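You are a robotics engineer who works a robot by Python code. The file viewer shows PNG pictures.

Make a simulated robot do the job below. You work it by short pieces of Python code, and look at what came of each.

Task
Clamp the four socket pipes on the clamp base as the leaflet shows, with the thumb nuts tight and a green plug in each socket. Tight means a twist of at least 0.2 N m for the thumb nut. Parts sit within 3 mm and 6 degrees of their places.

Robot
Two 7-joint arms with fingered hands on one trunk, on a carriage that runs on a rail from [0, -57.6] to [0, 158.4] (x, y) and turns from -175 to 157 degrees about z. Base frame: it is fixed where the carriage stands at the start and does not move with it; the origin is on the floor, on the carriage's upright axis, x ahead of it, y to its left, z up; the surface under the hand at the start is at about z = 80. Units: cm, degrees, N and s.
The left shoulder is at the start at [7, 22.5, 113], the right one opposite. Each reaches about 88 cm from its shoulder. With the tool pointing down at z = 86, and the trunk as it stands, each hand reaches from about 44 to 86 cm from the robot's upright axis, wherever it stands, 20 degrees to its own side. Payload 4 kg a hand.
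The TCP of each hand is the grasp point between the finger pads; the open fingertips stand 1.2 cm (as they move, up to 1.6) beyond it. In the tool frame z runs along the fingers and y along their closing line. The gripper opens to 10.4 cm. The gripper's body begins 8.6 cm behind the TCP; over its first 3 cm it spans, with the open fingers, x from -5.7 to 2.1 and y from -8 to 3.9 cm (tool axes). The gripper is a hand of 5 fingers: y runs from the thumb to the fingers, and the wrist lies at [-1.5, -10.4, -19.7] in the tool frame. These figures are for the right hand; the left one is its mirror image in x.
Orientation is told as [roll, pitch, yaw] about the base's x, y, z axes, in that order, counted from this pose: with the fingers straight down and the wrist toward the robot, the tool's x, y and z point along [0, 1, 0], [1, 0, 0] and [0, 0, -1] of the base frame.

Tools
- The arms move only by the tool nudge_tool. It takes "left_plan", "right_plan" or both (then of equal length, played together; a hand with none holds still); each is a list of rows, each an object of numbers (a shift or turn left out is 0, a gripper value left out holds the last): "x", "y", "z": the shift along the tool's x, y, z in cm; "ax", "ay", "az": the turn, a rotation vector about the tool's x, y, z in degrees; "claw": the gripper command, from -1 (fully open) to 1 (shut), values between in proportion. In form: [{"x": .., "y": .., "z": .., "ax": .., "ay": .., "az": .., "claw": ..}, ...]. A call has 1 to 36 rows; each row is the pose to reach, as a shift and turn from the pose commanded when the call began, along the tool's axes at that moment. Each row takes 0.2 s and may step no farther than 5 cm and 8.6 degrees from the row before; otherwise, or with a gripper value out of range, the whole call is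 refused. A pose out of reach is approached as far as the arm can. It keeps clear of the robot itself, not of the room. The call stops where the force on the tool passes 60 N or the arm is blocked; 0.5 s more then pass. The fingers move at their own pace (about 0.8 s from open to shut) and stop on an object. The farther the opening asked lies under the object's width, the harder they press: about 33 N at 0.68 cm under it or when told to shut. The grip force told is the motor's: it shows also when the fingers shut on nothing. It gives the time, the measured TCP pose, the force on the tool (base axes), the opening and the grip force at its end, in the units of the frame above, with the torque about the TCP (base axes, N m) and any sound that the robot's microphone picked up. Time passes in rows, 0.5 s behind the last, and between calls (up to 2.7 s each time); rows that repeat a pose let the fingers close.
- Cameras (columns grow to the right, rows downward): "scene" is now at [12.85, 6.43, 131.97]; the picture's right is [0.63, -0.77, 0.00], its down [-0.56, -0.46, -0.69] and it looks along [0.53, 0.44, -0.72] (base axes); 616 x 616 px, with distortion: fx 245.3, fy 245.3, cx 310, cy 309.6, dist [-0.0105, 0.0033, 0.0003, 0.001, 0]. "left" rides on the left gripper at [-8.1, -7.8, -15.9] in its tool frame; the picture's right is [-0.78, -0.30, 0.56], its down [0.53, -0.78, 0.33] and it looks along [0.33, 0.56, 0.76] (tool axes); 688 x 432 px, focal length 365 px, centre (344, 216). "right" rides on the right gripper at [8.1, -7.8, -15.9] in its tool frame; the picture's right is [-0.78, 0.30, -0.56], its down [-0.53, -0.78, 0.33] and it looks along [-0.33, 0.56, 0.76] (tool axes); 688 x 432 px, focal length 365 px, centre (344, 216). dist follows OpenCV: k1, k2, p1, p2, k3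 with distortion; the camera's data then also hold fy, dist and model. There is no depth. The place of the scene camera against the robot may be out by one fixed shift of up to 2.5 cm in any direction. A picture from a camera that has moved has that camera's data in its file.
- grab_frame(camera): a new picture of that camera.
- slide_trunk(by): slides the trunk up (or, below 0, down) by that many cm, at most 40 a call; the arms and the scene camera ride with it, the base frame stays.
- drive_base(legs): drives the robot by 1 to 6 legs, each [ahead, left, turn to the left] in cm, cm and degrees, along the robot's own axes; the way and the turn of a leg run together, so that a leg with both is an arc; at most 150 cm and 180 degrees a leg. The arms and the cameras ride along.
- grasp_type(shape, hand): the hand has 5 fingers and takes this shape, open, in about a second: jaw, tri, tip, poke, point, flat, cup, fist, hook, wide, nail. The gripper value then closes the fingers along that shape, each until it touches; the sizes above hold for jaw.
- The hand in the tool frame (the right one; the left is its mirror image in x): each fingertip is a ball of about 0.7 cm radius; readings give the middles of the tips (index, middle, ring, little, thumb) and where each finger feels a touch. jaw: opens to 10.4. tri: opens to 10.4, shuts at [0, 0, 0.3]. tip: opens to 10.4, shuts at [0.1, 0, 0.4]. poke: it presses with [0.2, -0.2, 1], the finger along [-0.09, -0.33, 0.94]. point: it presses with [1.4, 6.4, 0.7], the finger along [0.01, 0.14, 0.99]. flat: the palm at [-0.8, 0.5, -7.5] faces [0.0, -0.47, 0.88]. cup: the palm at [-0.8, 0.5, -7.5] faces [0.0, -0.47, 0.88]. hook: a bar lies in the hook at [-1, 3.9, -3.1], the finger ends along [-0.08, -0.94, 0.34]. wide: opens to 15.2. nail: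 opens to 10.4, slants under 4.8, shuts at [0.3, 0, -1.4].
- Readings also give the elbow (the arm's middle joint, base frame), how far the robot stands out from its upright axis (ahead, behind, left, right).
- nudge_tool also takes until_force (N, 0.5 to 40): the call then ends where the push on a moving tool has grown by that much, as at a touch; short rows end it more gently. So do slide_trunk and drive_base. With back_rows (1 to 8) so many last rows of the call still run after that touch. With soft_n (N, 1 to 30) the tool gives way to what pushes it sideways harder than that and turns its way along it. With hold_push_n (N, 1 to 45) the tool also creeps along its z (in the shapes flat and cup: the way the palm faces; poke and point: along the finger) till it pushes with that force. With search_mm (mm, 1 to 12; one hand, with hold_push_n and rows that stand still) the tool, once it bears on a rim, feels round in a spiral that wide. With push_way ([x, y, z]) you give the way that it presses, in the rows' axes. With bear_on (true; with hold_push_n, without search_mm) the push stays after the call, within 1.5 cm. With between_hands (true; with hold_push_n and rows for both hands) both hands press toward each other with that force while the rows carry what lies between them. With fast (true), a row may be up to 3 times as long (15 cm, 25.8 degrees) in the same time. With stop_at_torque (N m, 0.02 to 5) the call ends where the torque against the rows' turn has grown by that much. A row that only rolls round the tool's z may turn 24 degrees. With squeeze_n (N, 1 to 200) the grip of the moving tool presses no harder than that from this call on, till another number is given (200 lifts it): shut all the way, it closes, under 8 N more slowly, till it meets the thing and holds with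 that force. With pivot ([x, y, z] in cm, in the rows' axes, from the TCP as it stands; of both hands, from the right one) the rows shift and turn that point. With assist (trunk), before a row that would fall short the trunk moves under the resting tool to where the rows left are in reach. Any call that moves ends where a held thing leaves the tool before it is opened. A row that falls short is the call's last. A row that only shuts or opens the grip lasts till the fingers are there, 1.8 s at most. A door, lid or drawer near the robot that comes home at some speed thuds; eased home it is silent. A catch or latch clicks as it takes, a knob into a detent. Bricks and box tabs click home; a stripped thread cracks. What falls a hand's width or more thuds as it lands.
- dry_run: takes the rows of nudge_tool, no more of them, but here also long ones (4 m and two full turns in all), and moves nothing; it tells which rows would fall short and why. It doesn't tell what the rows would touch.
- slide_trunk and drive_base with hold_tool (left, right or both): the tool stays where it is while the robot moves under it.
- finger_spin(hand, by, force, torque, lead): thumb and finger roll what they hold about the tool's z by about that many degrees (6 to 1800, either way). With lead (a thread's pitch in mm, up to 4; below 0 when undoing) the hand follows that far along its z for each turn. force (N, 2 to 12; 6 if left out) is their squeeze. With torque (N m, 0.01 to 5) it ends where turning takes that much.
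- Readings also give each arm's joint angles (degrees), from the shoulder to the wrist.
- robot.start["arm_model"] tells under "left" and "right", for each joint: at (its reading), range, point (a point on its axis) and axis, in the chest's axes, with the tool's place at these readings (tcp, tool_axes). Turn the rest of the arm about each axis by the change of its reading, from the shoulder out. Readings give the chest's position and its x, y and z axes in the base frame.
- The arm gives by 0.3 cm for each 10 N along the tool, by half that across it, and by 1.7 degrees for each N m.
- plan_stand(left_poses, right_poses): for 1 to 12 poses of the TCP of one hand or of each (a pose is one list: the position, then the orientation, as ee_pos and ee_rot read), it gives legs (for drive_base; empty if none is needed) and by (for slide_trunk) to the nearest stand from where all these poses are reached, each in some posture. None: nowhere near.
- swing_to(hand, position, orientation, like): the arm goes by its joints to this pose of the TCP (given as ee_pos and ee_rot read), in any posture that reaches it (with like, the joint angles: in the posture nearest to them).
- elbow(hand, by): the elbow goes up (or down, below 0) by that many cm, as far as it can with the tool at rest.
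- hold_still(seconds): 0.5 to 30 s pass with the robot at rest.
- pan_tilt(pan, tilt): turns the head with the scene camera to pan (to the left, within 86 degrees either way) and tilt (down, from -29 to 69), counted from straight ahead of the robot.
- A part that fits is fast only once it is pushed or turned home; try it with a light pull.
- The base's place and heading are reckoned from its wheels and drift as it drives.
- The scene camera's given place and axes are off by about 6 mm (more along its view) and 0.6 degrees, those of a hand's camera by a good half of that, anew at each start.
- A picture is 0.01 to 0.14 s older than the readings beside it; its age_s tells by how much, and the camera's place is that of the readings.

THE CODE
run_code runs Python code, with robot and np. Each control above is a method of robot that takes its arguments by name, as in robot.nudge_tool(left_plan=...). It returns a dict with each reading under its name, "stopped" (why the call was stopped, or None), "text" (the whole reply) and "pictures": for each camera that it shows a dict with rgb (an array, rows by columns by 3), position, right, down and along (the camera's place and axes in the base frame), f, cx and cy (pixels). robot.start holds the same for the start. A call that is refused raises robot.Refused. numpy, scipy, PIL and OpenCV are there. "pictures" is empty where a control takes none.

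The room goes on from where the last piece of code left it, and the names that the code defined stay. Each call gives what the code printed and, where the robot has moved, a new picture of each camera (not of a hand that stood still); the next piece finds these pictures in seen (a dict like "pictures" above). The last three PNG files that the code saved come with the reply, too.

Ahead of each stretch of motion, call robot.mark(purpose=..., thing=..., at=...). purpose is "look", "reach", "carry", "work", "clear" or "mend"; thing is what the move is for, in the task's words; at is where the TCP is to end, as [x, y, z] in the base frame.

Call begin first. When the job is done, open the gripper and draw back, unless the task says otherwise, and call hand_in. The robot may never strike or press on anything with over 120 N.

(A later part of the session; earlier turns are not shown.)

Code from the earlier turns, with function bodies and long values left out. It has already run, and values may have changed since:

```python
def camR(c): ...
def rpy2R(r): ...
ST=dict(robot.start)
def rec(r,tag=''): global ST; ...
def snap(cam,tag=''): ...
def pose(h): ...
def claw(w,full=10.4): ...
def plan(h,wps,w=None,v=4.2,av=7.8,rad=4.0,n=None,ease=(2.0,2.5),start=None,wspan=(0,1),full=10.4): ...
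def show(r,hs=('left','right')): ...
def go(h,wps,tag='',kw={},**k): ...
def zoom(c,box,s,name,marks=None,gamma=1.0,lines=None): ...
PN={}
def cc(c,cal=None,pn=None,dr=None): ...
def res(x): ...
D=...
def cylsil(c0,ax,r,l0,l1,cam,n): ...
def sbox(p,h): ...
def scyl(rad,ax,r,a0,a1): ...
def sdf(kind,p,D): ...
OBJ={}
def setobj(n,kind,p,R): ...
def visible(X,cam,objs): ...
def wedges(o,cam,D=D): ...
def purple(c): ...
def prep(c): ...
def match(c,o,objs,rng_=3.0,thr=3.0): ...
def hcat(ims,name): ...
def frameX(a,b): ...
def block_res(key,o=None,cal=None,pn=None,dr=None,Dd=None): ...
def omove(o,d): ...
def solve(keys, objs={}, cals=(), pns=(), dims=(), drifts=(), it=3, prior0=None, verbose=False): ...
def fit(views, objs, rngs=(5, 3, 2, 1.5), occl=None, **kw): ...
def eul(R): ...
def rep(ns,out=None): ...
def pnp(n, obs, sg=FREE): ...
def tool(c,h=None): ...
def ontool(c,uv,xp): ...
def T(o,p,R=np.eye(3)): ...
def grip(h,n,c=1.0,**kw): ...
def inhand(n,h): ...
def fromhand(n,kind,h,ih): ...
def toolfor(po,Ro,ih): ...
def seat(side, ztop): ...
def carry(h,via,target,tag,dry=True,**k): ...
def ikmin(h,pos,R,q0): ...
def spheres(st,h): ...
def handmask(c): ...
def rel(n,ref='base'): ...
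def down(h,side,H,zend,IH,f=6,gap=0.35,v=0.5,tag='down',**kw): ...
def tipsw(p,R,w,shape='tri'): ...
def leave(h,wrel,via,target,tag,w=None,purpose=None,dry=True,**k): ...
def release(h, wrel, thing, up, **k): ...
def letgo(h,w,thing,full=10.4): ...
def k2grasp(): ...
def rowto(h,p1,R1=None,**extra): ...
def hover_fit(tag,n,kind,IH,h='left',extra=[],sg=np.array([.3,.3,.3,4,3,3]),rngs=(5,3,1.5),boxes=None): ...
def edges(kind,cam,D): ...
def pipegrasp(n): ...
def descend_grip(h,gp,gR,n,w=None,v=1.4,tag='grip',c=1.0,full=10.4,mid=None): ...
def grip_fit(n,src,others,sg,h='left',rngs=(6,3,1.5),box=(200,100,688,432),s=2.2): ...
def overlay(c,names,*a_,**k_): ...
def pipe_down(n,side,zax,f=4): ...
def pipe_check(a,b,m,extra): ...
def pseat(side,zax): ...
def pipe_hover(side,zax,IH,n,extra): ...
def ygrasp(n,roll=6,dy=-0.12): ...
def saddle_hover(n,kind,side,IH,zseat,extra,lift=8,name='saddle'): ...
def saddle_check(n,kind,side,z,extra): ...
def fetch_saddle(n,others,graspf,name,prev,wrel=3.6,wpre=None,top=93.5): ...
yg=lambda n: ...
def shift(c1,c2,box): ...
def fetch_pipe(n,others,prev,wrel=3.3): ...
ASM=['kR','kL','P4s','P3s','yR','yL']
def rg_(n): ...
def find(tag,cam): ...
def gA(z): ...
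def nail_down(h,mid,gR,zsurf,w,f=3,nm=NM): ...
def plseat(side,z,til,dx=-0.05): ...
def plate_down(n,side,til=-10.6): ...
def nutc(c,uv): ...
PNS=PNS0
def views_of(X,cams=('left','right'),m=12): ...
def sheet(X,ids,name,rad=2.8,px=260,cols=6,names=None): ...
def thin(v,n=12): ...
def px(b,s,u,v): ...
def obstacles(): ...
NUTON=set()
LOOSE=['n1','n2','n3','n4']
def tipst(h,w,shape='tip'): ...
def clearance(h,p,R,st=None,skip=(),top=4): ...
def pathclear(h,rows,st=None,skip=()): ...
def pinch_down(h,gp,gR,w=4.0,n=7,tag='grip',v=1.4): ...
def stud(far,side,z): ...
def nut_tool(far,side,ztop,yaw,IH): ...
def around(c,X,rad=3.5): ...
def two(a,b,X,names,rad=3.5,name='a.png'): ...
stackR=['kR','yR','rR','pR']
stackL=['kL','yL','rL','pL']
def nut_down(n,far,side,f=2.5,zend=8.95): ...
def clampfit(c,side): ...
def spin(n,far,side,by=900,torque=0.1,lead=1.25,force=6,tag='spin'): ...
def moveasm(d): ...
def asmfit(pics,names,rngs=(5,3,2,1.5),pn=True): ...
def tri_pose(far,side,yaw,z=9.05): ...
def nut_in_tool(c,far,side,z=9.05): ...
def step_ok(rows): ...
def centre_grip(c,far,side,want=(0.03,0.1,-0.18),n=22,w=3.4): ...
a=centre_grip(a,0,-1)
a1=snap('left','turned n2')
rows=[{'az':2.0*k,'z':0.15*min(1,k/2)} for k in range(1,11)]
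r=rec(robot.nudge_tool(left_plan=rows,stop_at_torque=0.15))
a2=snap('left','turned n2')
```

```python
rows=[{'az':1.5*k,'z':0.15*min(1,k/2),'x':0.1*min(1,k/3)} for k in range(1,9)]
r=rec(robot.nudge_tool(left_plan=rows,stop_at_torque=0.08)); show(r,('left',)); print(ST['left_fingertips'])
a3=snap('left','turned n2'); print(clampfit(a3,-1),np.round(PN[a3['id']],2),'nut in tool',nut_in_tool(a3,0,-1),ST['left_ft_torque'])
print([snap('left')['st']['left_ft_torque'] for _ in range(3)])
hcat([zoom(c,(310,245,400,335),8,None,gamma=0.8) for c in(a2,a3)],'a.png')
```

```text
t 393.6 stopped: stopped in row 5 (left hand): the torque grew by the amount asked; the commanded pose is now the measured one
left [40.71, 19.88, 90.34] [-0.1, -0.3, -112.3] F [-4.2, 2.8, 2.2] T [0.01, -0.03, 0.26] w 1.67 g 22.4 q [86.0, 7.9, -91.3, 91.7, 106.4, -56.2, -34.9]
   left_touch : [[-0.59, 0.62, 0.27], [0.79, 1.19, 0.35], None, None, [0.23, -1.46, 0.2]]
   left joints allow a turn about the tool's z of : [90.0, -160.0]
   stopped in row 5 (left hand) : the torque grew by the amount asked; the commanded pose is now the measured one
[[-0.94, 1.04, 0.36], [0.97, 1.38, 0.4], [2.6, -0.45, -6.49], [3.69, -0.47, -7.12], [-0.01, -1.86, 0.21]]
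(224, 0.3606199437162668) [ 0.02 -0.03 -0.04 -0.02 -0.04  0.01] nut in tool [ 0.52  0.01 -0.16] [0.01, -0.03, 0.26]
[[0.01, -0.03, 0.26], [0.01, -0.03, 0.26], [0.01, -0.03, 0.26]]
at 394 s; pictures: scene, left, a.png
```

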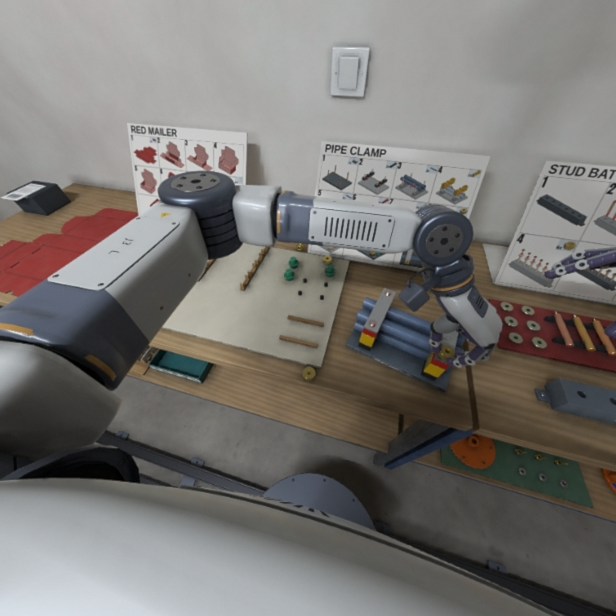

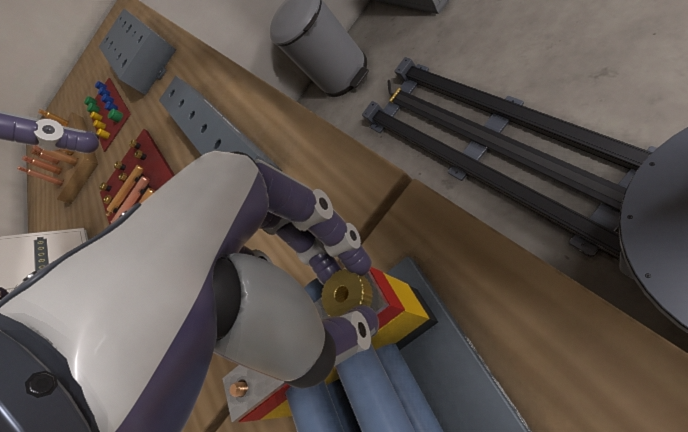

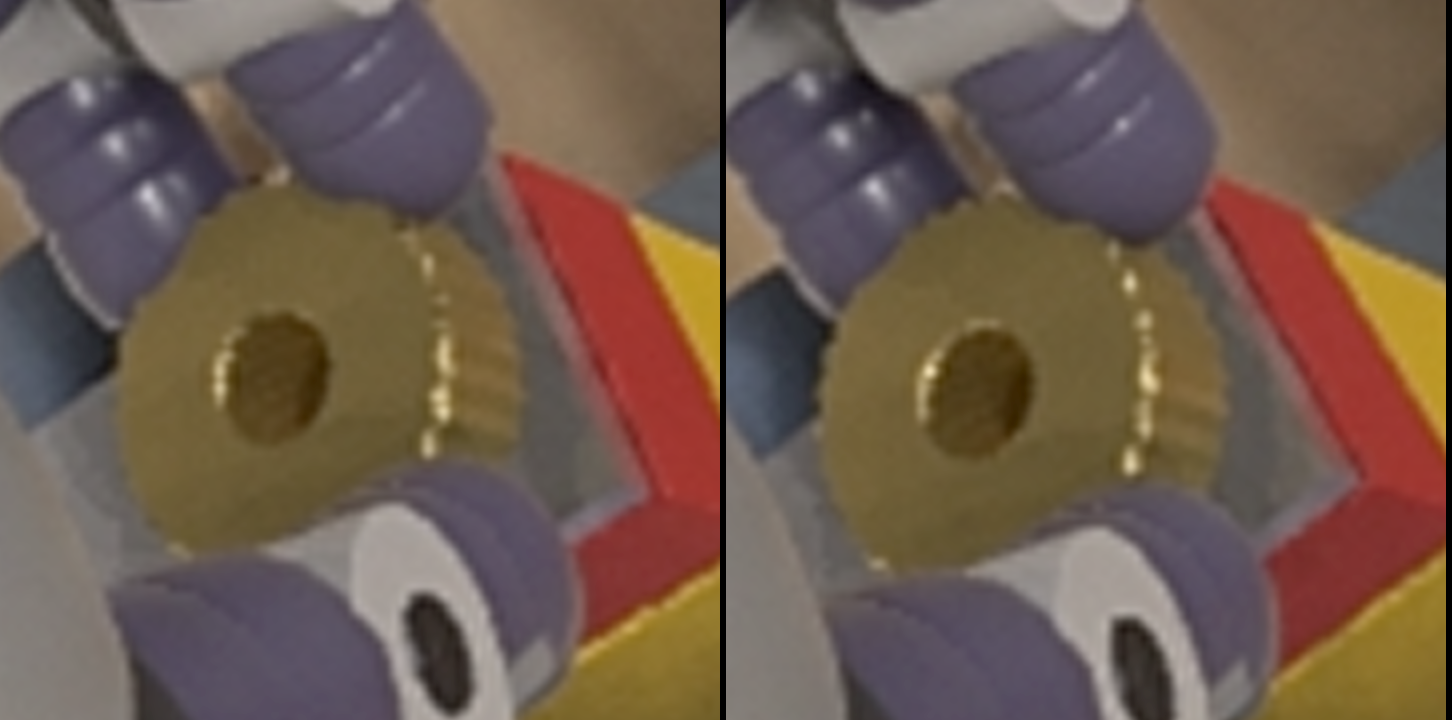

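```python
letgo('left',4.0,'thumb nut')
p0,R0_=pose('left'); hv=OBJ['n1']['p']+[0,0,4.5]
wps=[(p0+[-0.3,0.3,4.0],R0_),([36,36,93],[0,0,-110]),(hv,[0,0,-108])]
rows=plan('left',wps); print(len(rows),pathclear('left',rows[2:]),robot.dry_run(left_plan=rows)['text'][:40])
print(clearance('left',OBJ['n1']['p'],[0,0,-108],tipst('left',4),skip=('n1','table')),clearance('left',hv,[0,0,-108],tipst('left',10.4)))
robot.mark(purpose='reach',thing='thumb nut',at=[34.5,43.8,81.5])
r=rec(robot.nudge_tool(left_plan=rows),'to n1'); show(r,('left',))
r=rec(robot.grasp_type(shape='tip',hand='left'))
a=snap('left','pre n1'); b=snap('right','pre n1'); old=OBJ['n1']['p'].copy()
XY=np.array([0.3,0.3,0.001,.001,.001,.001])
print(fit([(a,['n1'])],{'n1':XY},rngs=(3,2,1.5))[1:], OBJ['n1']['p']-old)
asmfit([b],['base']+stackR+stackL+['n2s'])
hcat([overlay(a,['n1'],(230,120,560,400),2.6,save=False),overlay(b,['pR','pL','n2s','base'],(0,40,300,320),2.6,save=False)],'a.png')
```

```text
t 395.4 stopped: None
left [40.75, 19.9, 90.32] [0.0, -0.3, -112.3] F [0.5, 0.1, 0.7] T [0.01, 0.03, 0.01] w 4.09 g 0.1 q [85.9, 8.0, -91.3, 91.8, 106.4, -56.2, -34.9]
   left_mean force : [-2.53, 0.79, -0.02]
   right_mean force : [-0.24, -0.06, -0.09]
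   left joints allow a turn about the tool's z of : [90.0, -160.0]
9 [(3.44, 'n1', 6, [-0.9, 2.6, 0.4]), (3.5, 'nut', 0, [0.8, 2.7, 0.4]), (4.07, 'mat', 6, [-0.0, -2.8, 0.3]), (4.42, 'stack-1', 0, [0.8, 2.7, 0.4])] every row is in reach
left fingertips at
[(0.55, 'mat', [-0.0, -2.8, 0.3]), (3.92, 'strip', [4.3, 0.3, -4.2]), (6.35, 'base', [4.4, 2.6, -3.9]), (6.51, 'stack1', [4.6, 2.2, -8.3])] [(3.93, 'mat', [-0.0, -6.0, 0.3]), (4.71, 'table', [-0.0, -6.0, 0.3]), (5.15, 'strip', [-0.0, -6.0, 0.3]), (5.2, 'n1', [-0.1, 5.9, 0.4])]
t 397.8 stopped: None
left [34.72, 43.66, 85.91] [0.0, -0.1, -108.3] F [0.4, 0.3, 0.1] T [0.01, -0.03, 0.03] w 4.09 g 0.1 q [81.9, 51.8, -95.9, 125.6, 103.4, -53.5, -43.4]
   left joints allow a turn about the tool's z of : [170.0, -50.0]
(72, 0.5867193490003989) [0.   0.14 0.  ]
base [47.58 25.42 81.41] [  0.     0.   -14.21] n 719 med 0.31 [array([-0.  ,  0.  ,  0.02,  0.04, -0.04,  0.  ])]
at 399 s; pictures: scene, left, a.png
```

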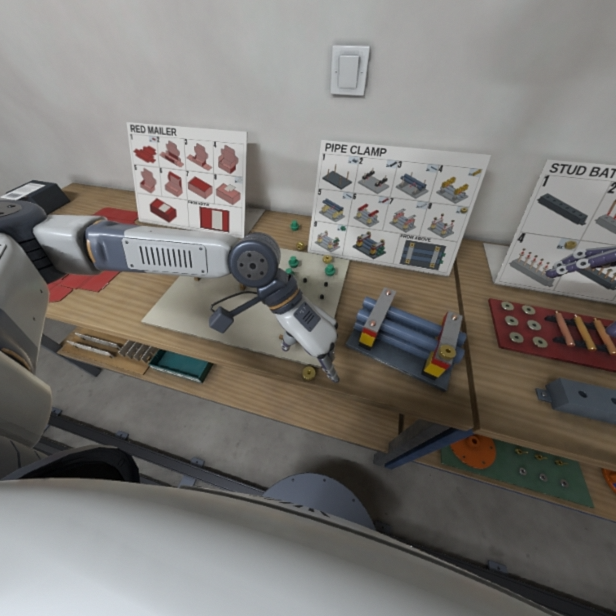

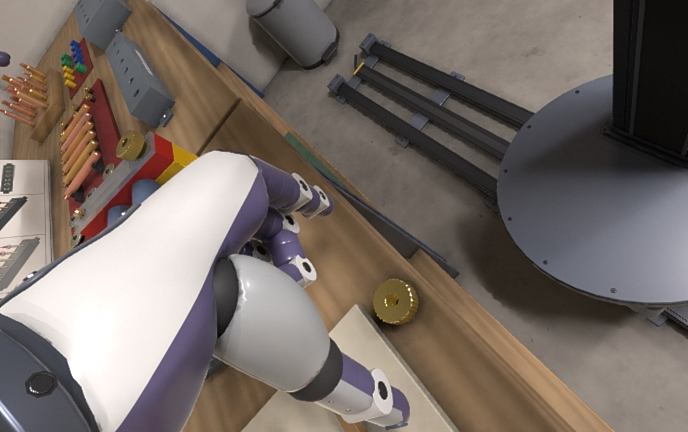

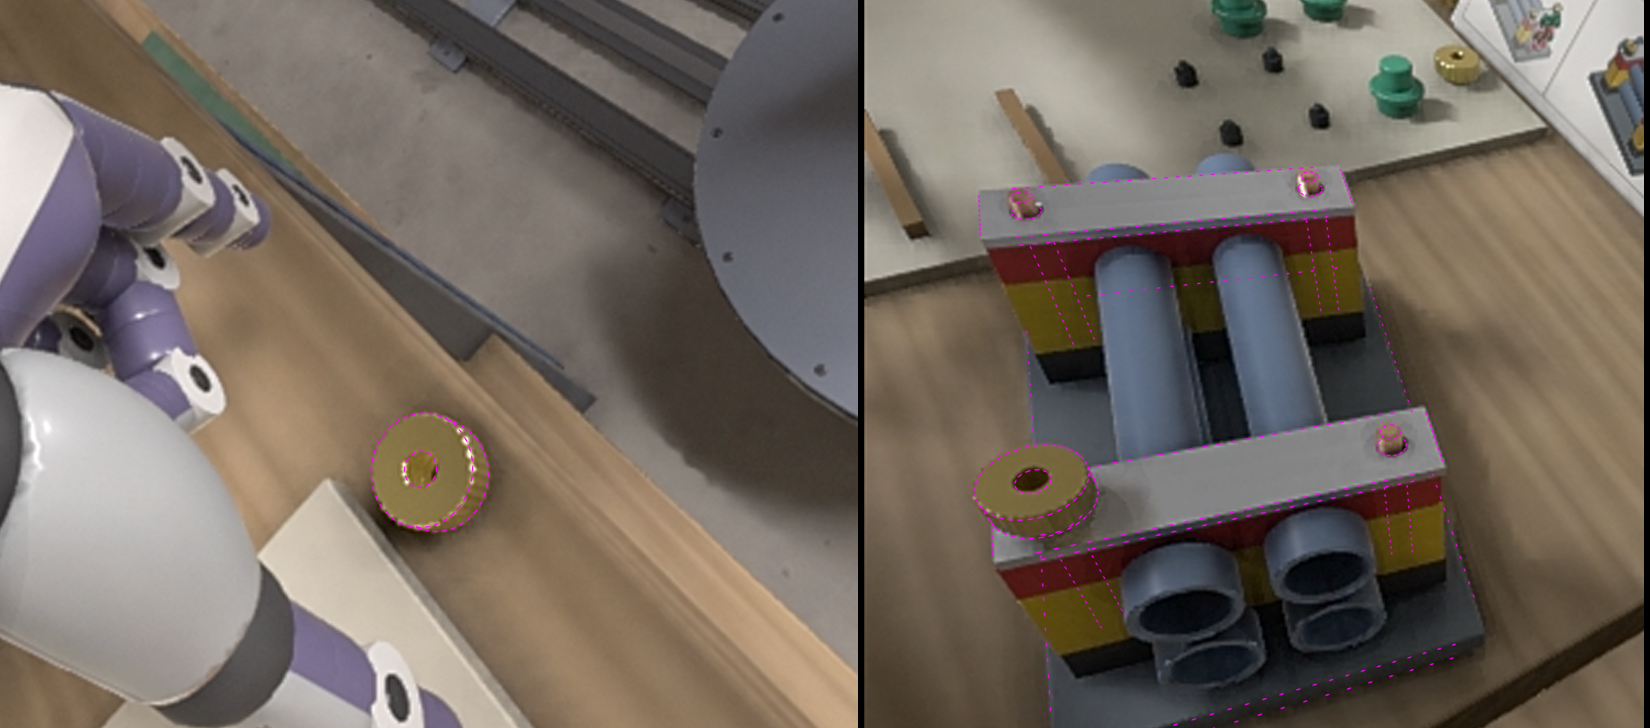

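```python
def pick_nut(n,yaw,dz=-0.12,R=None):
    gR=rpy2R([0,0,yaw]) if R is None else R; gp=OBJ[n]['p']+[0,0,dz]-gR@[0.06,-0.06,0]
    pinch_down('left',gp,gR,tag='grip '+n)
    a=snap('left','grip '+n); OBJ[n+'g']=dict(OBJ[n]); fit([(a,[n+'g'])],{n+'g':XY},rngs=(4,3,2,1.5))
    IH=inhand(n+'g','left'); print('in hand',IH[0],IH[1][:,2]); LOOSE.remove(n); return IH,a
def hover_nut(n,far,side,IH,via,yaw=-104):
    tp,tR=nut_tool(far,side,D['SH']+1.34+0.7,yaw,IH)
    d=np.array(via[-1][0])-tp; d[2]=0; d/=np.linalg.norm(d)
    wps=via+[(tp+d*1.0+[0,0,1.2],tR),(tp,tR)]
    rows=plan('left',wps,v=3.6); pc=pathclear('left',rows[2:]); print(len(rows),pc); assert pc[0][0]>0.8
    robot.mark(purpose='carry',thing='thumb nut',at=[float(x) for x in tp-[0,0,0.8]])
    carry('left',wps[:-1],wps[-1],'hover '+n,v=3.6)
    a=snap('left','hover '+n); b=snap('right','hover '+n); print(clampfit(a,side),np.round(PN[a['id']],2))
    k1=cc(a); k0=cc(a,pn=np.zeros(6)); fromhand(n+'h','nut','left',IH); o=OBJ[n+'h']; o['p']=k1['position']+camR(k1).T@camR(k0)@(o['p']-k0['position'])
    print(fit([(a,[n+'h'])],{n+'h':np.array([0.3,0.3,0.03,3,3,0.001])},rngs=(4,3,2,1.5))); print(rel(n+'h'))
    two(a,b,stud(far,side,8.8),[n+'h','base','pR' if side<0 else 'pL']); return a,b
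IH,a=pick_nut('n1',-106)
overlay(a,['n1g'],(270,170,450,330),4,name='b.png')
assert abs(IH[0][0])<0.35 and ST['left_width']>2
p0,R0_=pose('left')
a,b=hover_nut('n1',1,-1,IH,[(p0+[0,-0.3,8],R0_),([40,36,94],[0,0,-105])])
```

```text
8 rows t 403.7 stopped: None
left [34.34, 44.03, 81.42] [0.3, 0.3, -106.0] F [-0.2, 0.4, 0.0] T [-0.01, -0.03, -0.02] w 2.41 g 6.6 q [76.8, 52.0, -98.8, 124.6, 96.2, -49.0, -42.2]
   left_mean force : [0.09, -0.13, 0.15]
   left_touch : [[-0.15, 1.28, 0.48], None, None, None, [-0.02, -1.3, 0.29]]
   right_mean force : [-0.06, 0.09, -0.12]
   left joints allow a turn about the tool's z of : [180.0, -70.0]
[[0.03, 1.69, 0.47], [0.98, -0.43, -5.27], [2.49, -0.7, -6.02], [3.66, -0.85, -6.59], [-0.02, -1.83, 0.31]]
in hand [ 0.32  0.01 -0.14] [ 0.01 -0.01 -1.  ]
13 [(1.1, 'stud', 10, [0.0, 1.7, 0.5]), (1.28, 'stack-1', 10, [0.0, 1.7, 0.5]), (2.11, 'sockets', 10, [0.0, 1.7, 0.5]), (2.5, 'pipes', 10, [0.0, 1.7, 0.5])]
13 rows t 406.7 stopped: None
left [50.44, 17.6, 91.74] [0.0, 0.4, -103.9] F [-0.6, 0.2, 0.0] T [-0.01, -0.02, 0.0] w 2.4 g 7.1 q [87.2, 0.9, -89.0, 69.8, 110.2, -60.6, -41.4]
   left_touch : [[0.03, 1.33, 0.4], None, None, None, [-0.02, -1.34, 0.35]]
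   left joints allow a turn about the tool's z of : [50.0, -130.0]
(261, 0.36735417989626395) [ 0.01  0.03  0.02  0.09 -0.07 -0.02]
({('o', 'n1h'): array([0.02, 0.02, 0.03, 1.49, 1.5 , 0.  ])}, 45, 0.2719843171810384)
(array([ 4.85, -6.84, 10.48]), array([ 1.07,  3.03, 16.34]))
at 407 s; pictures: scene, left, b.png, a.png
```

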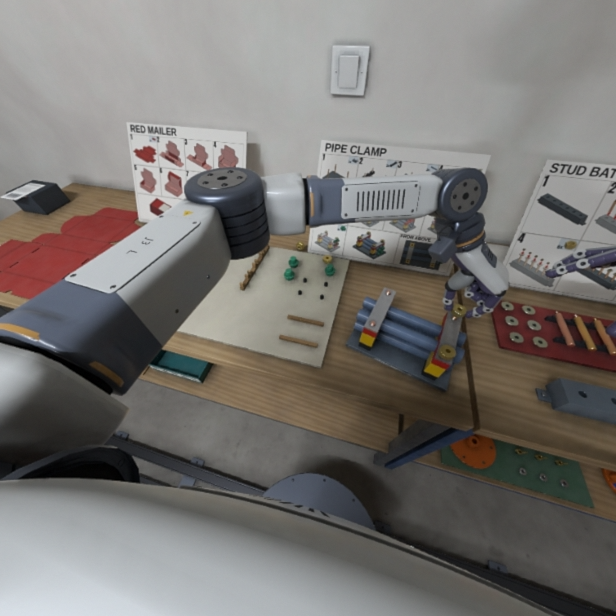

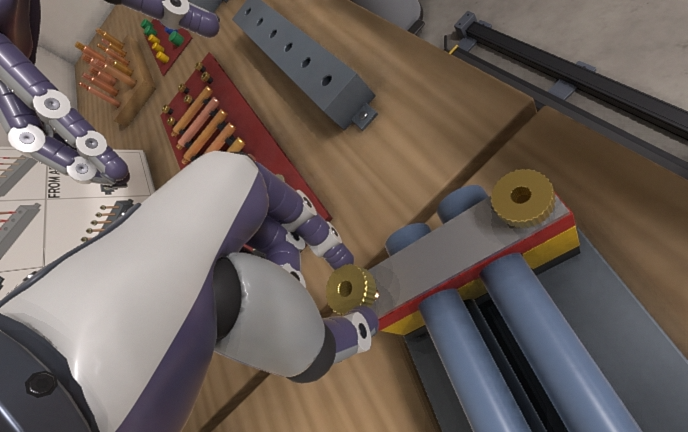

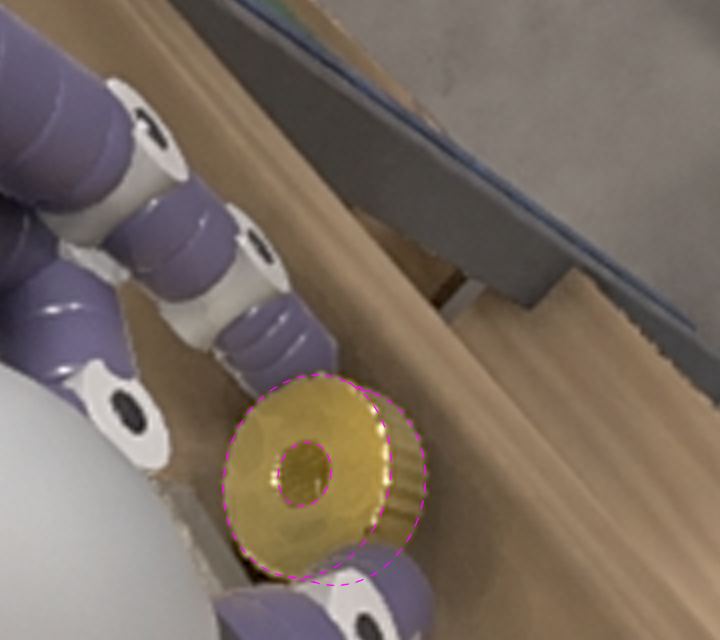

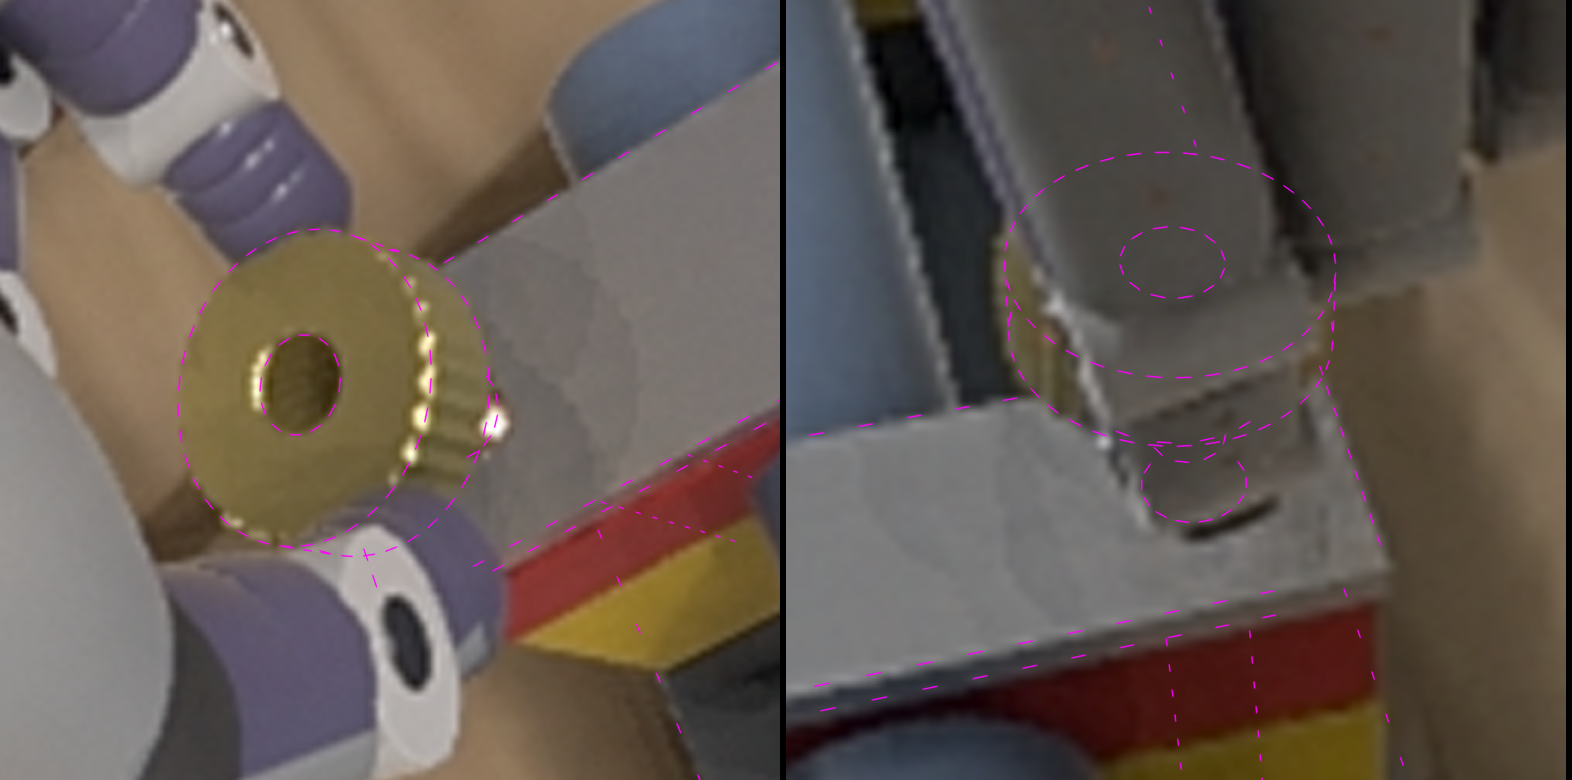

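```python
def set_nut(n,far,side):
    OBJ[n+'h']['R']=OBJ['base']['R'].copy(); IH=inhand(n+'h','left')
    nut_down(n+'h',far,side)
    a=snap('left','on '+n); b=snap('right','on '+n); print(clampfit(a,side),np.round(PN[a['id']],2)); fromhand(n+'s','nut','left',IH)
    fit([(a,[n+'s'])],{n+'s':np.array([0.3,0.3,0.05,3,3,0.001])},rngs=(3,2,1.5)); print(rel(n+'s'),'tool',nut_in_tool(a,far,side,rel(n+'s')[0][2]))
    two(a,b,stud(far,side,8.8),[n+'s','base','pR' if side<0 else 'pL']); return a,b
a,b=set_nut('n1',1,-1)
```

```text
t 408.6 stopped: stopped in row 7 (left hand): the force on the tool changed by as much as was asked; the commanded pose now lies on the row's line, as far along as the tool got
left [50.43, 17.52, 91.01] [0.0, 0.3, -103.9] F [1.0, 1.2, 0.0] T [0.0, 0.01, 0.0] w 2.33 g 7.2 q [86.3, 0.8, -89.2, 69.8, 109.6, -60.0, -41.5]
   left_touch : [[-0.07, 1.33, 0.43], None, None, None, [-0.04, -1.33, 0.35]]
   left joints allow a turn about the tool's z of : [50.0, -130.0]
   stopped in row 7 (left hand) : the force on the tool changed by as much as was asked; the commanded pose now lies on the row's line, as far along as the tool got
shift [-0.08 -0.15  0.  ] nut top now about 9.74768006139189
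(250, 0.39104841409898466) [-0.02  0.06 -0.04  0.13  0.01 -0.02]
(array([ 4.81, -6.94,  9.75]), array([-0.22,  0.48, -0.  ])) tool [ 0.16  0.13 -0.22]
at 409 s; pictures: scene, left, a.png
```

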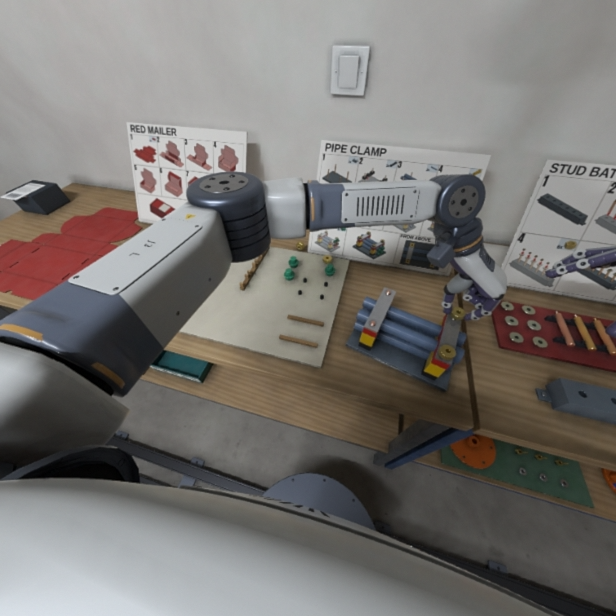

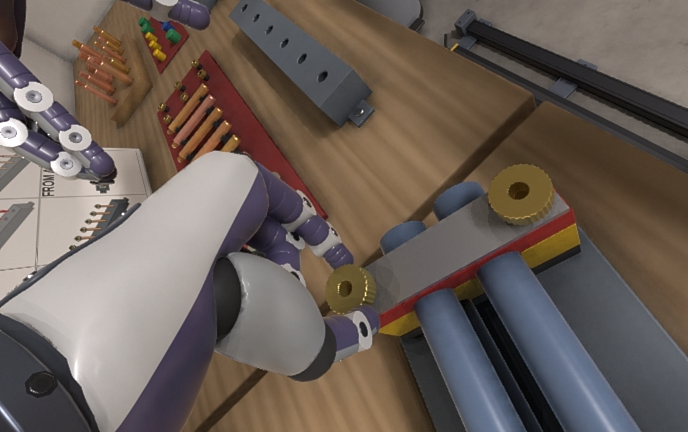

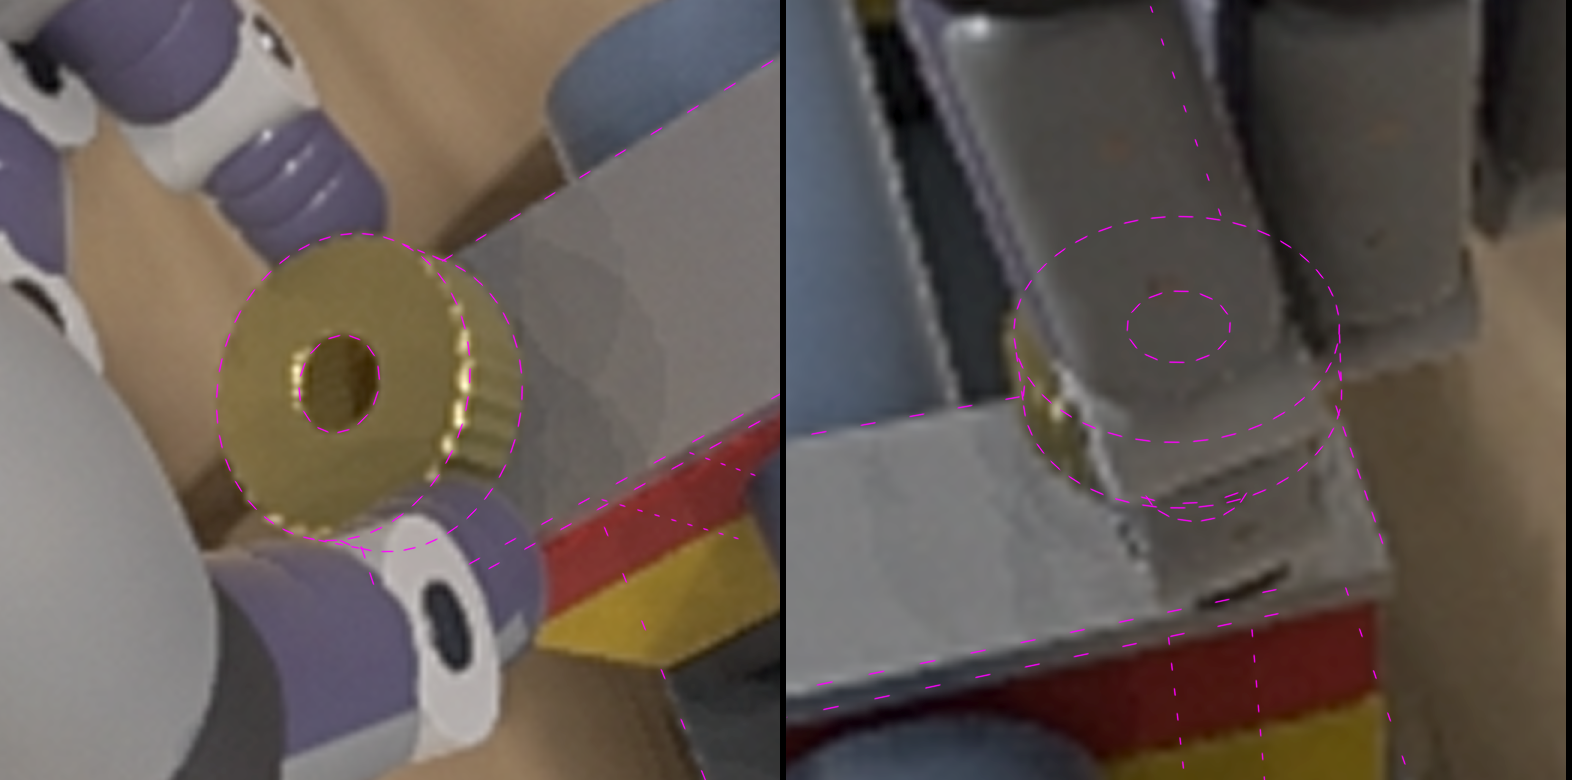

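```python
robot.mark(purpose='work',thing='thumb nut',at=[50.4,17.5,90.4])
a,b=spin('n1s',1,-1,by=1500,torque=0.07,lead=1.6)
```

```text
t 467.9 stopped: None
left [50.26, 17.41, 90.58] [0.0, 0.3, -103.9] F [0.0, -0.8, 0.6] T [-0.01, 0.02, 0.0] w 2.7 g 0.1 q [85.8, 0.8, -89.4, 69.8, 109.2, -59.7, -41.7]
   fingers rolled : 1120.0
   strokes : 30
: [14.9, 51.9]
fingers rolled: 1120.0
strokes: 30
(141, 0.5044268119787929) [ 0.02  0.01 -0.02  0.02 -0.07 -0.07]
(array([ 4.77, -7.06,  9.29]), array([-0.02, -0.01,  0.  ])) [ 0.21 -0.04 -0.13]
at 468 s; pictures: scene, left, a.png
```

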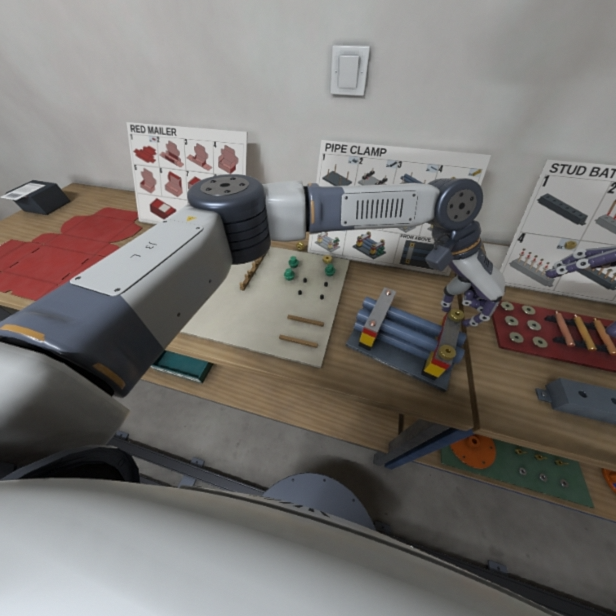

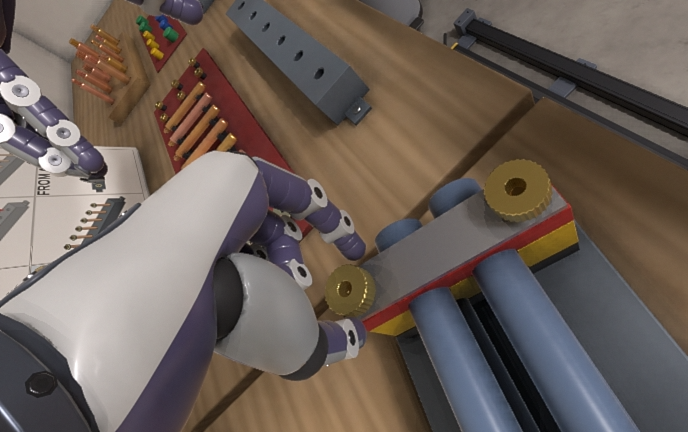

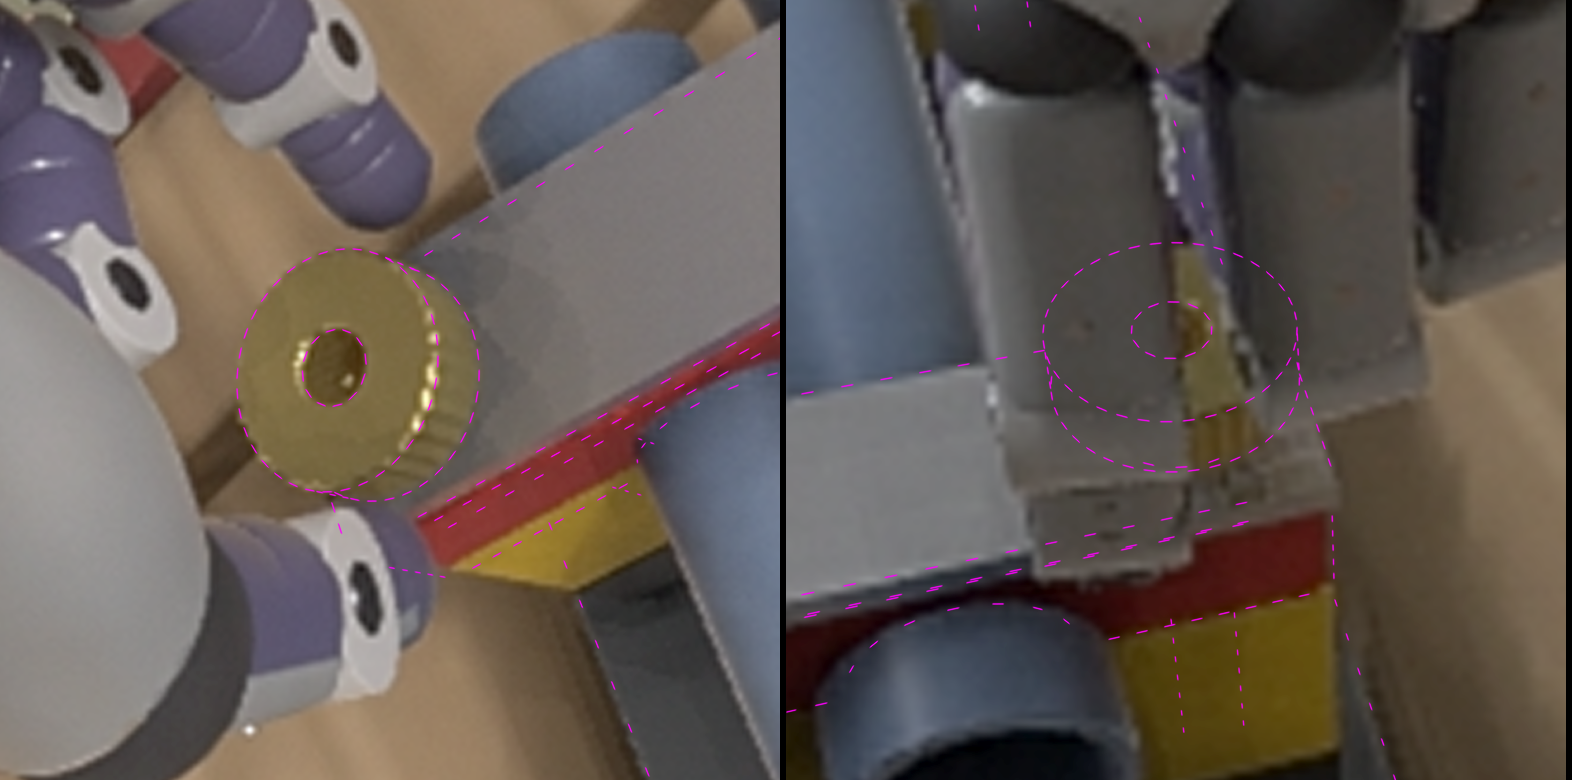

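```python
def clampfit(c,side):
    PN.pop(c['id'],None)
    global PNS
    old=PNS.copy(); PNS=old*2
    out=fit([(c,(stackR if side<0 else stackL)+['base']+[n for n in ASM if n[0]=='n'])],{},rngs=(7,5,3,2,1.5),occl=ASM+['base'],pns=[c['id']])[1:]
    PNS=old; return out
def nutz(c,n,far,side):
    p,R=pose('left'); s=stud(far,side,0); setobj(n,'nut',[s[0],s[1],p[2]],OBJ['base']['R'])
    fit([(c,[n])],{n:np.array([0.02,0.02,0.4,0.3,0.3,0.001])},rngs=(5,4,3,2,1.5)); print(rel(n)[0],'tool',nut_in_tool(c,far,side,rel(n)[0][2]))
print(clampfit(a,-1),np.round(PN[a['id']],2)); print(clampfit(b,-1),np.round(PN[b['id']],2))
nutz(a,'n1s',1,-1)
hcat([overlay(a,['n1s','n2s','base','rR','pR'],(300,130,620,430),2.6,save=False),overlay(b,['pR','pL','n2s','base'],(0,40,300,340),2.6,save=False)],'a.png')
```

```text
(329, 0.3310095486312091) [ 0.05  0.05 -0.08  0.22 -0.05 -0.03]
(350, 0.4028869516533944) [ 0.03  0.02  0.02  0.01 -0.01  0.02]
[ 4.82 -7.    9.11] tool [ 0.22  0.02 -0.06]
at 468 s; pictures: a.png
```

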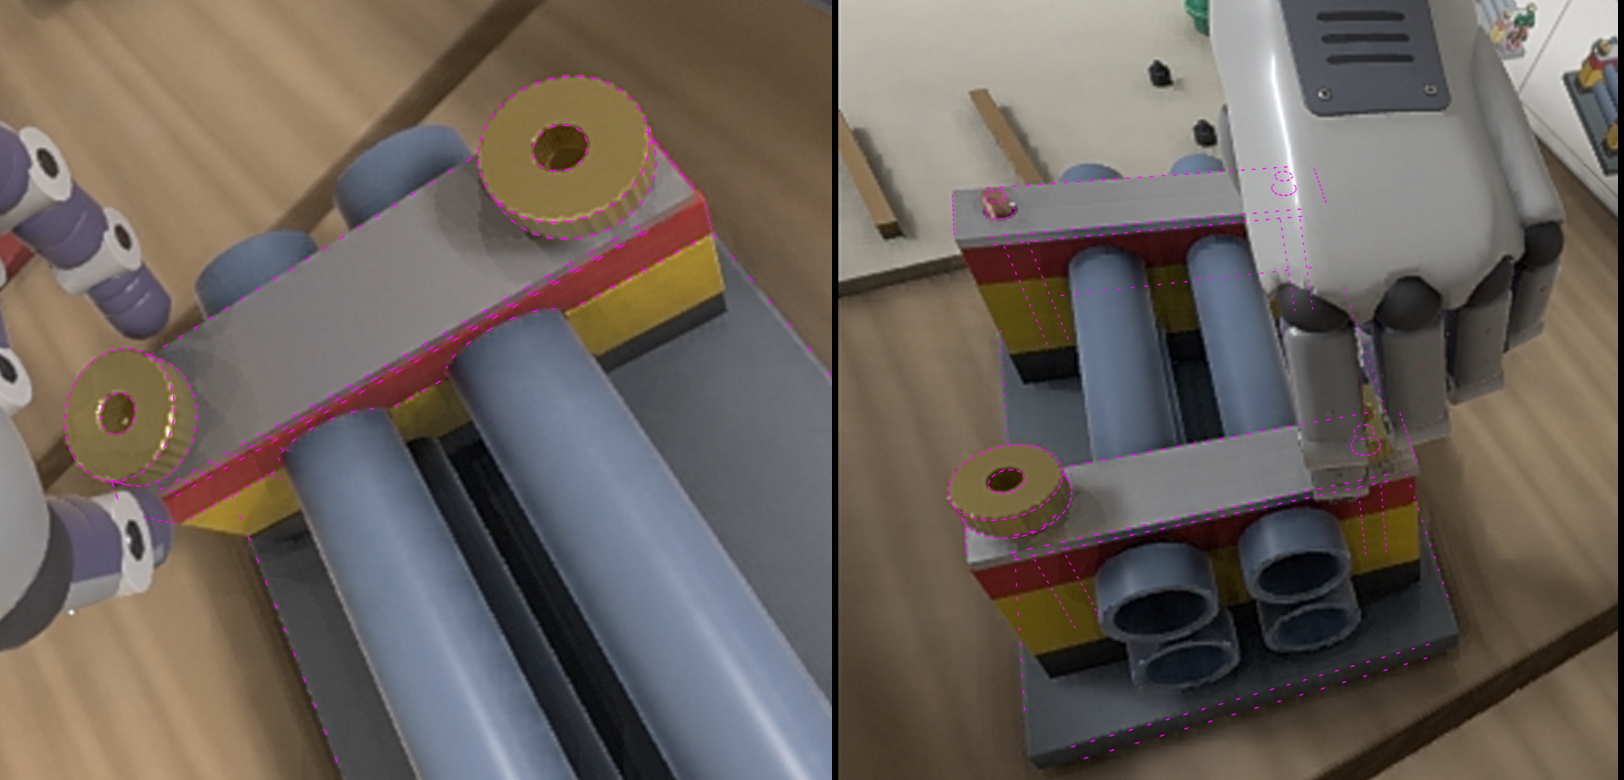

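```python
def spin(n,far,side,by=900,torque=0.1,lead=1.5,force=6,tag='spin'):
    r=rec(robot.finger_spin(hand='left',by=by,force=force,torque=torque,lead=lead)); show(r,('left',))
    a=snap('left',tag+' '+n); b=snap('right',tag+' '+n); print(clampfit(a,side),np.round(PN[a['id']],2)); nutz(a,n,far,side)
    two(a,b,stud(far,side,8.0),[n,'base','pR' if side<0 else 'pL','rR' if side<0 else 'rL'],rad=4.5); return a,b
a,b=spin('n1s',1,-1,by=450,torque=0.09,lead=1.5,force=9)
```

```text
t 479.1 stopped: the twist at the wrist rose to the torque asked for
left [50.25, 17.39, 90.56] [0.0, 0.3, -103.9] F [0.6, -0.2, 0.1] T [-0.01, -0.01, 0.0] w 2.85 g 0.0 q [85.8, 0.8, -89.4, 69.8, 109.2, -59.7, -41.6]
   left_mean force : [0.58, 1.54, 0.0]
   right_mean force : [0.0, 0.03, 0.24]
   fingers rolled : 140.0
   strokes : 4
(316, 0.31372967017132003) [ 0.04  0.05 -0.08  0.22 -0.07 -0.02]
[ 4.81 -7.    9.05] tool [ 0.23 -0.   -0.02]
at 479 s; pictures: scene, a.png
```

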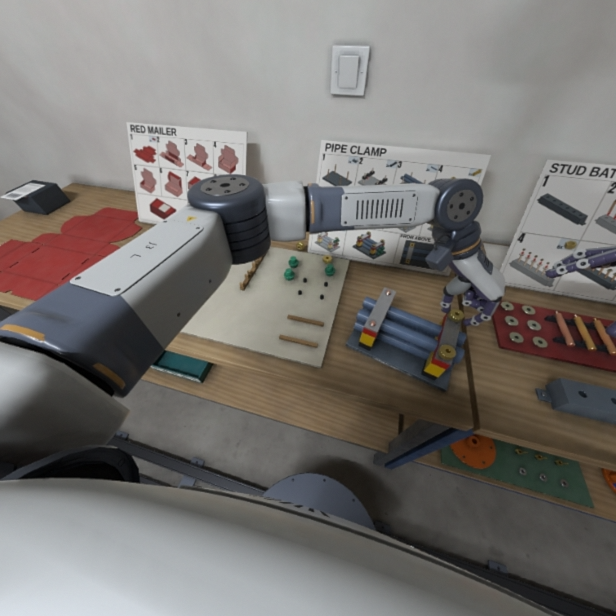

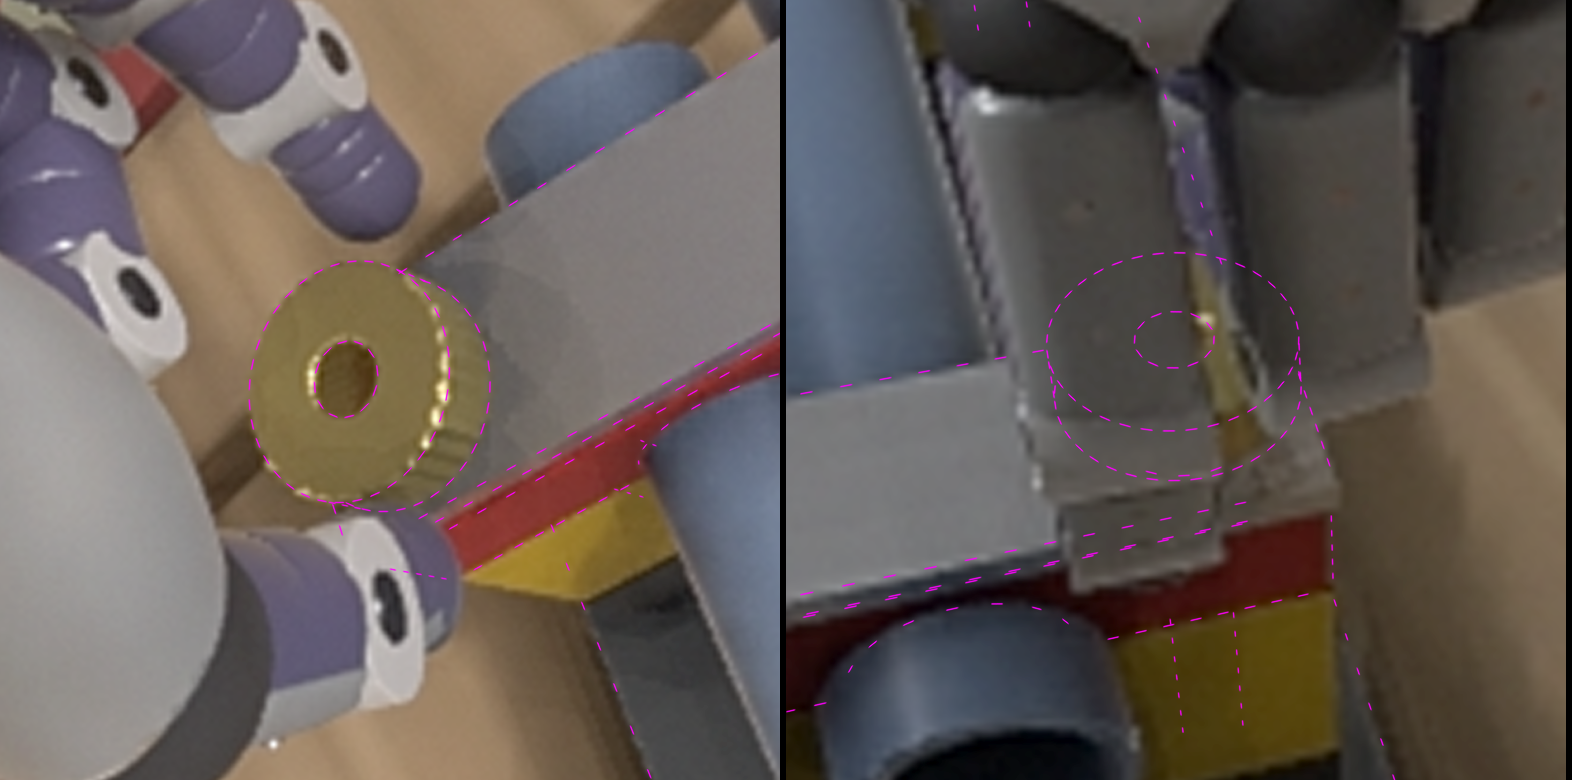

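```python
def to_tri(far,side,yaw=-86):
    gp,gR=tri_pose(far,side,yaw,z=8.9)
    robot.mark(purpose='reach',thing='thumb nut',at=[float(x) for x in gp])
    go('left',[(gp+[0,0,1.0],gR)],v=1.5,av=7,w=4.5)
    r=rec(robot.grasp_type(shape='tri',hand='left'))
    rows=plan('left',[(gp+[0,0,0.1],gR)],n=3,w=3.8,wspan=(0,0.01)); rows.append(dict(rows[-1]))
    r=rec(robot.nudge_tool(left_plan=rows)); show(r,('left',))
    a=snap('left','tri'); print(clampfit(a,side),np.round(PN[a['id']],2),nut_in_tool(a,far,side)); return a
ASM.append('n1s'); NUTON.add((True,-1))
a=to_tri(1,-1)
d=nut_in_tool(a,1,-1); assert np.abs(d).max()<0.6
a=centre_grip(a,1,-1,want=(0.0,0.0,-0.2))
zoom(a,(280,200,440,360),5,'a.png',gamma=0.8)
```

```text
5 rows t 480.6 stopped: None
left [50.62, 17.56, 91.13] [0.1, -0.2, -86.1] F [-0.3, -0.4, -0.5] T [0.0, -0.02, -0.02] w 4.36 g 0.1 q [89.6, 4.3, -93.8, 79.1, 99.4, -49.9, -15.0]
   left joints allow a turn about the tool's z of : [60.0, -120.0]
t 482.9 stopped: None
left [50.58, 17.49, 90.42] [0.1, -0.2, -86.1] F [0.0, -1.0, 0.6] T [-0.03, -0.04, -0.02] w 4.22 g 5.0 q [89.4, 4.2, -95.1, 79.1, 99.6, -48.5, -15.3]
   left joints allow a turn about the tool's z of : [60.0, -120.0]
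(391, 0.34601434179911106) [ 0.13 -0.01 -0.1   0.16 -0.2  -0.1 ] [-0.23  0.05 -0.14]
t 485.6 stopped: None
left [50.2, 17.29, 90.31] [0.1, -0.2, -86.2] F [-1.8, -3.7, -0.6] T [-0.04, -0.01, -0.02] w 1.73 g 22.0 q [89.3, 4.1, -95.2, 79.5, 99.3, -48.3, -14.8]
   left_mean force : [-0.71, -1.37, -0.14]
   left_touch : [[-0.61, 0.87, 0.44], [0.81, 1.22, 0.35], None, None, [0.04, -1.44, 0.22]]
   right_mean force : [0.02, 0.06, 0.11]
   left joints allow a turn about the tool's z of : [60.0, -110.0]
[[-0.68, 1.25, 0.42], [0.85, 1.67, 0.41], [2.46, -0.57, -6.32], [3.51, -0.7, -7.0], [0.08, -1.87, 0.24]]
(329, 0.32974083481489835) [-0.05  0.01 -0.16  0.1  -0.13 -0.06] nut in tool [ 0.36 -0.1  -0.31]
at 486 s; pictures: scene, left, a.png
```

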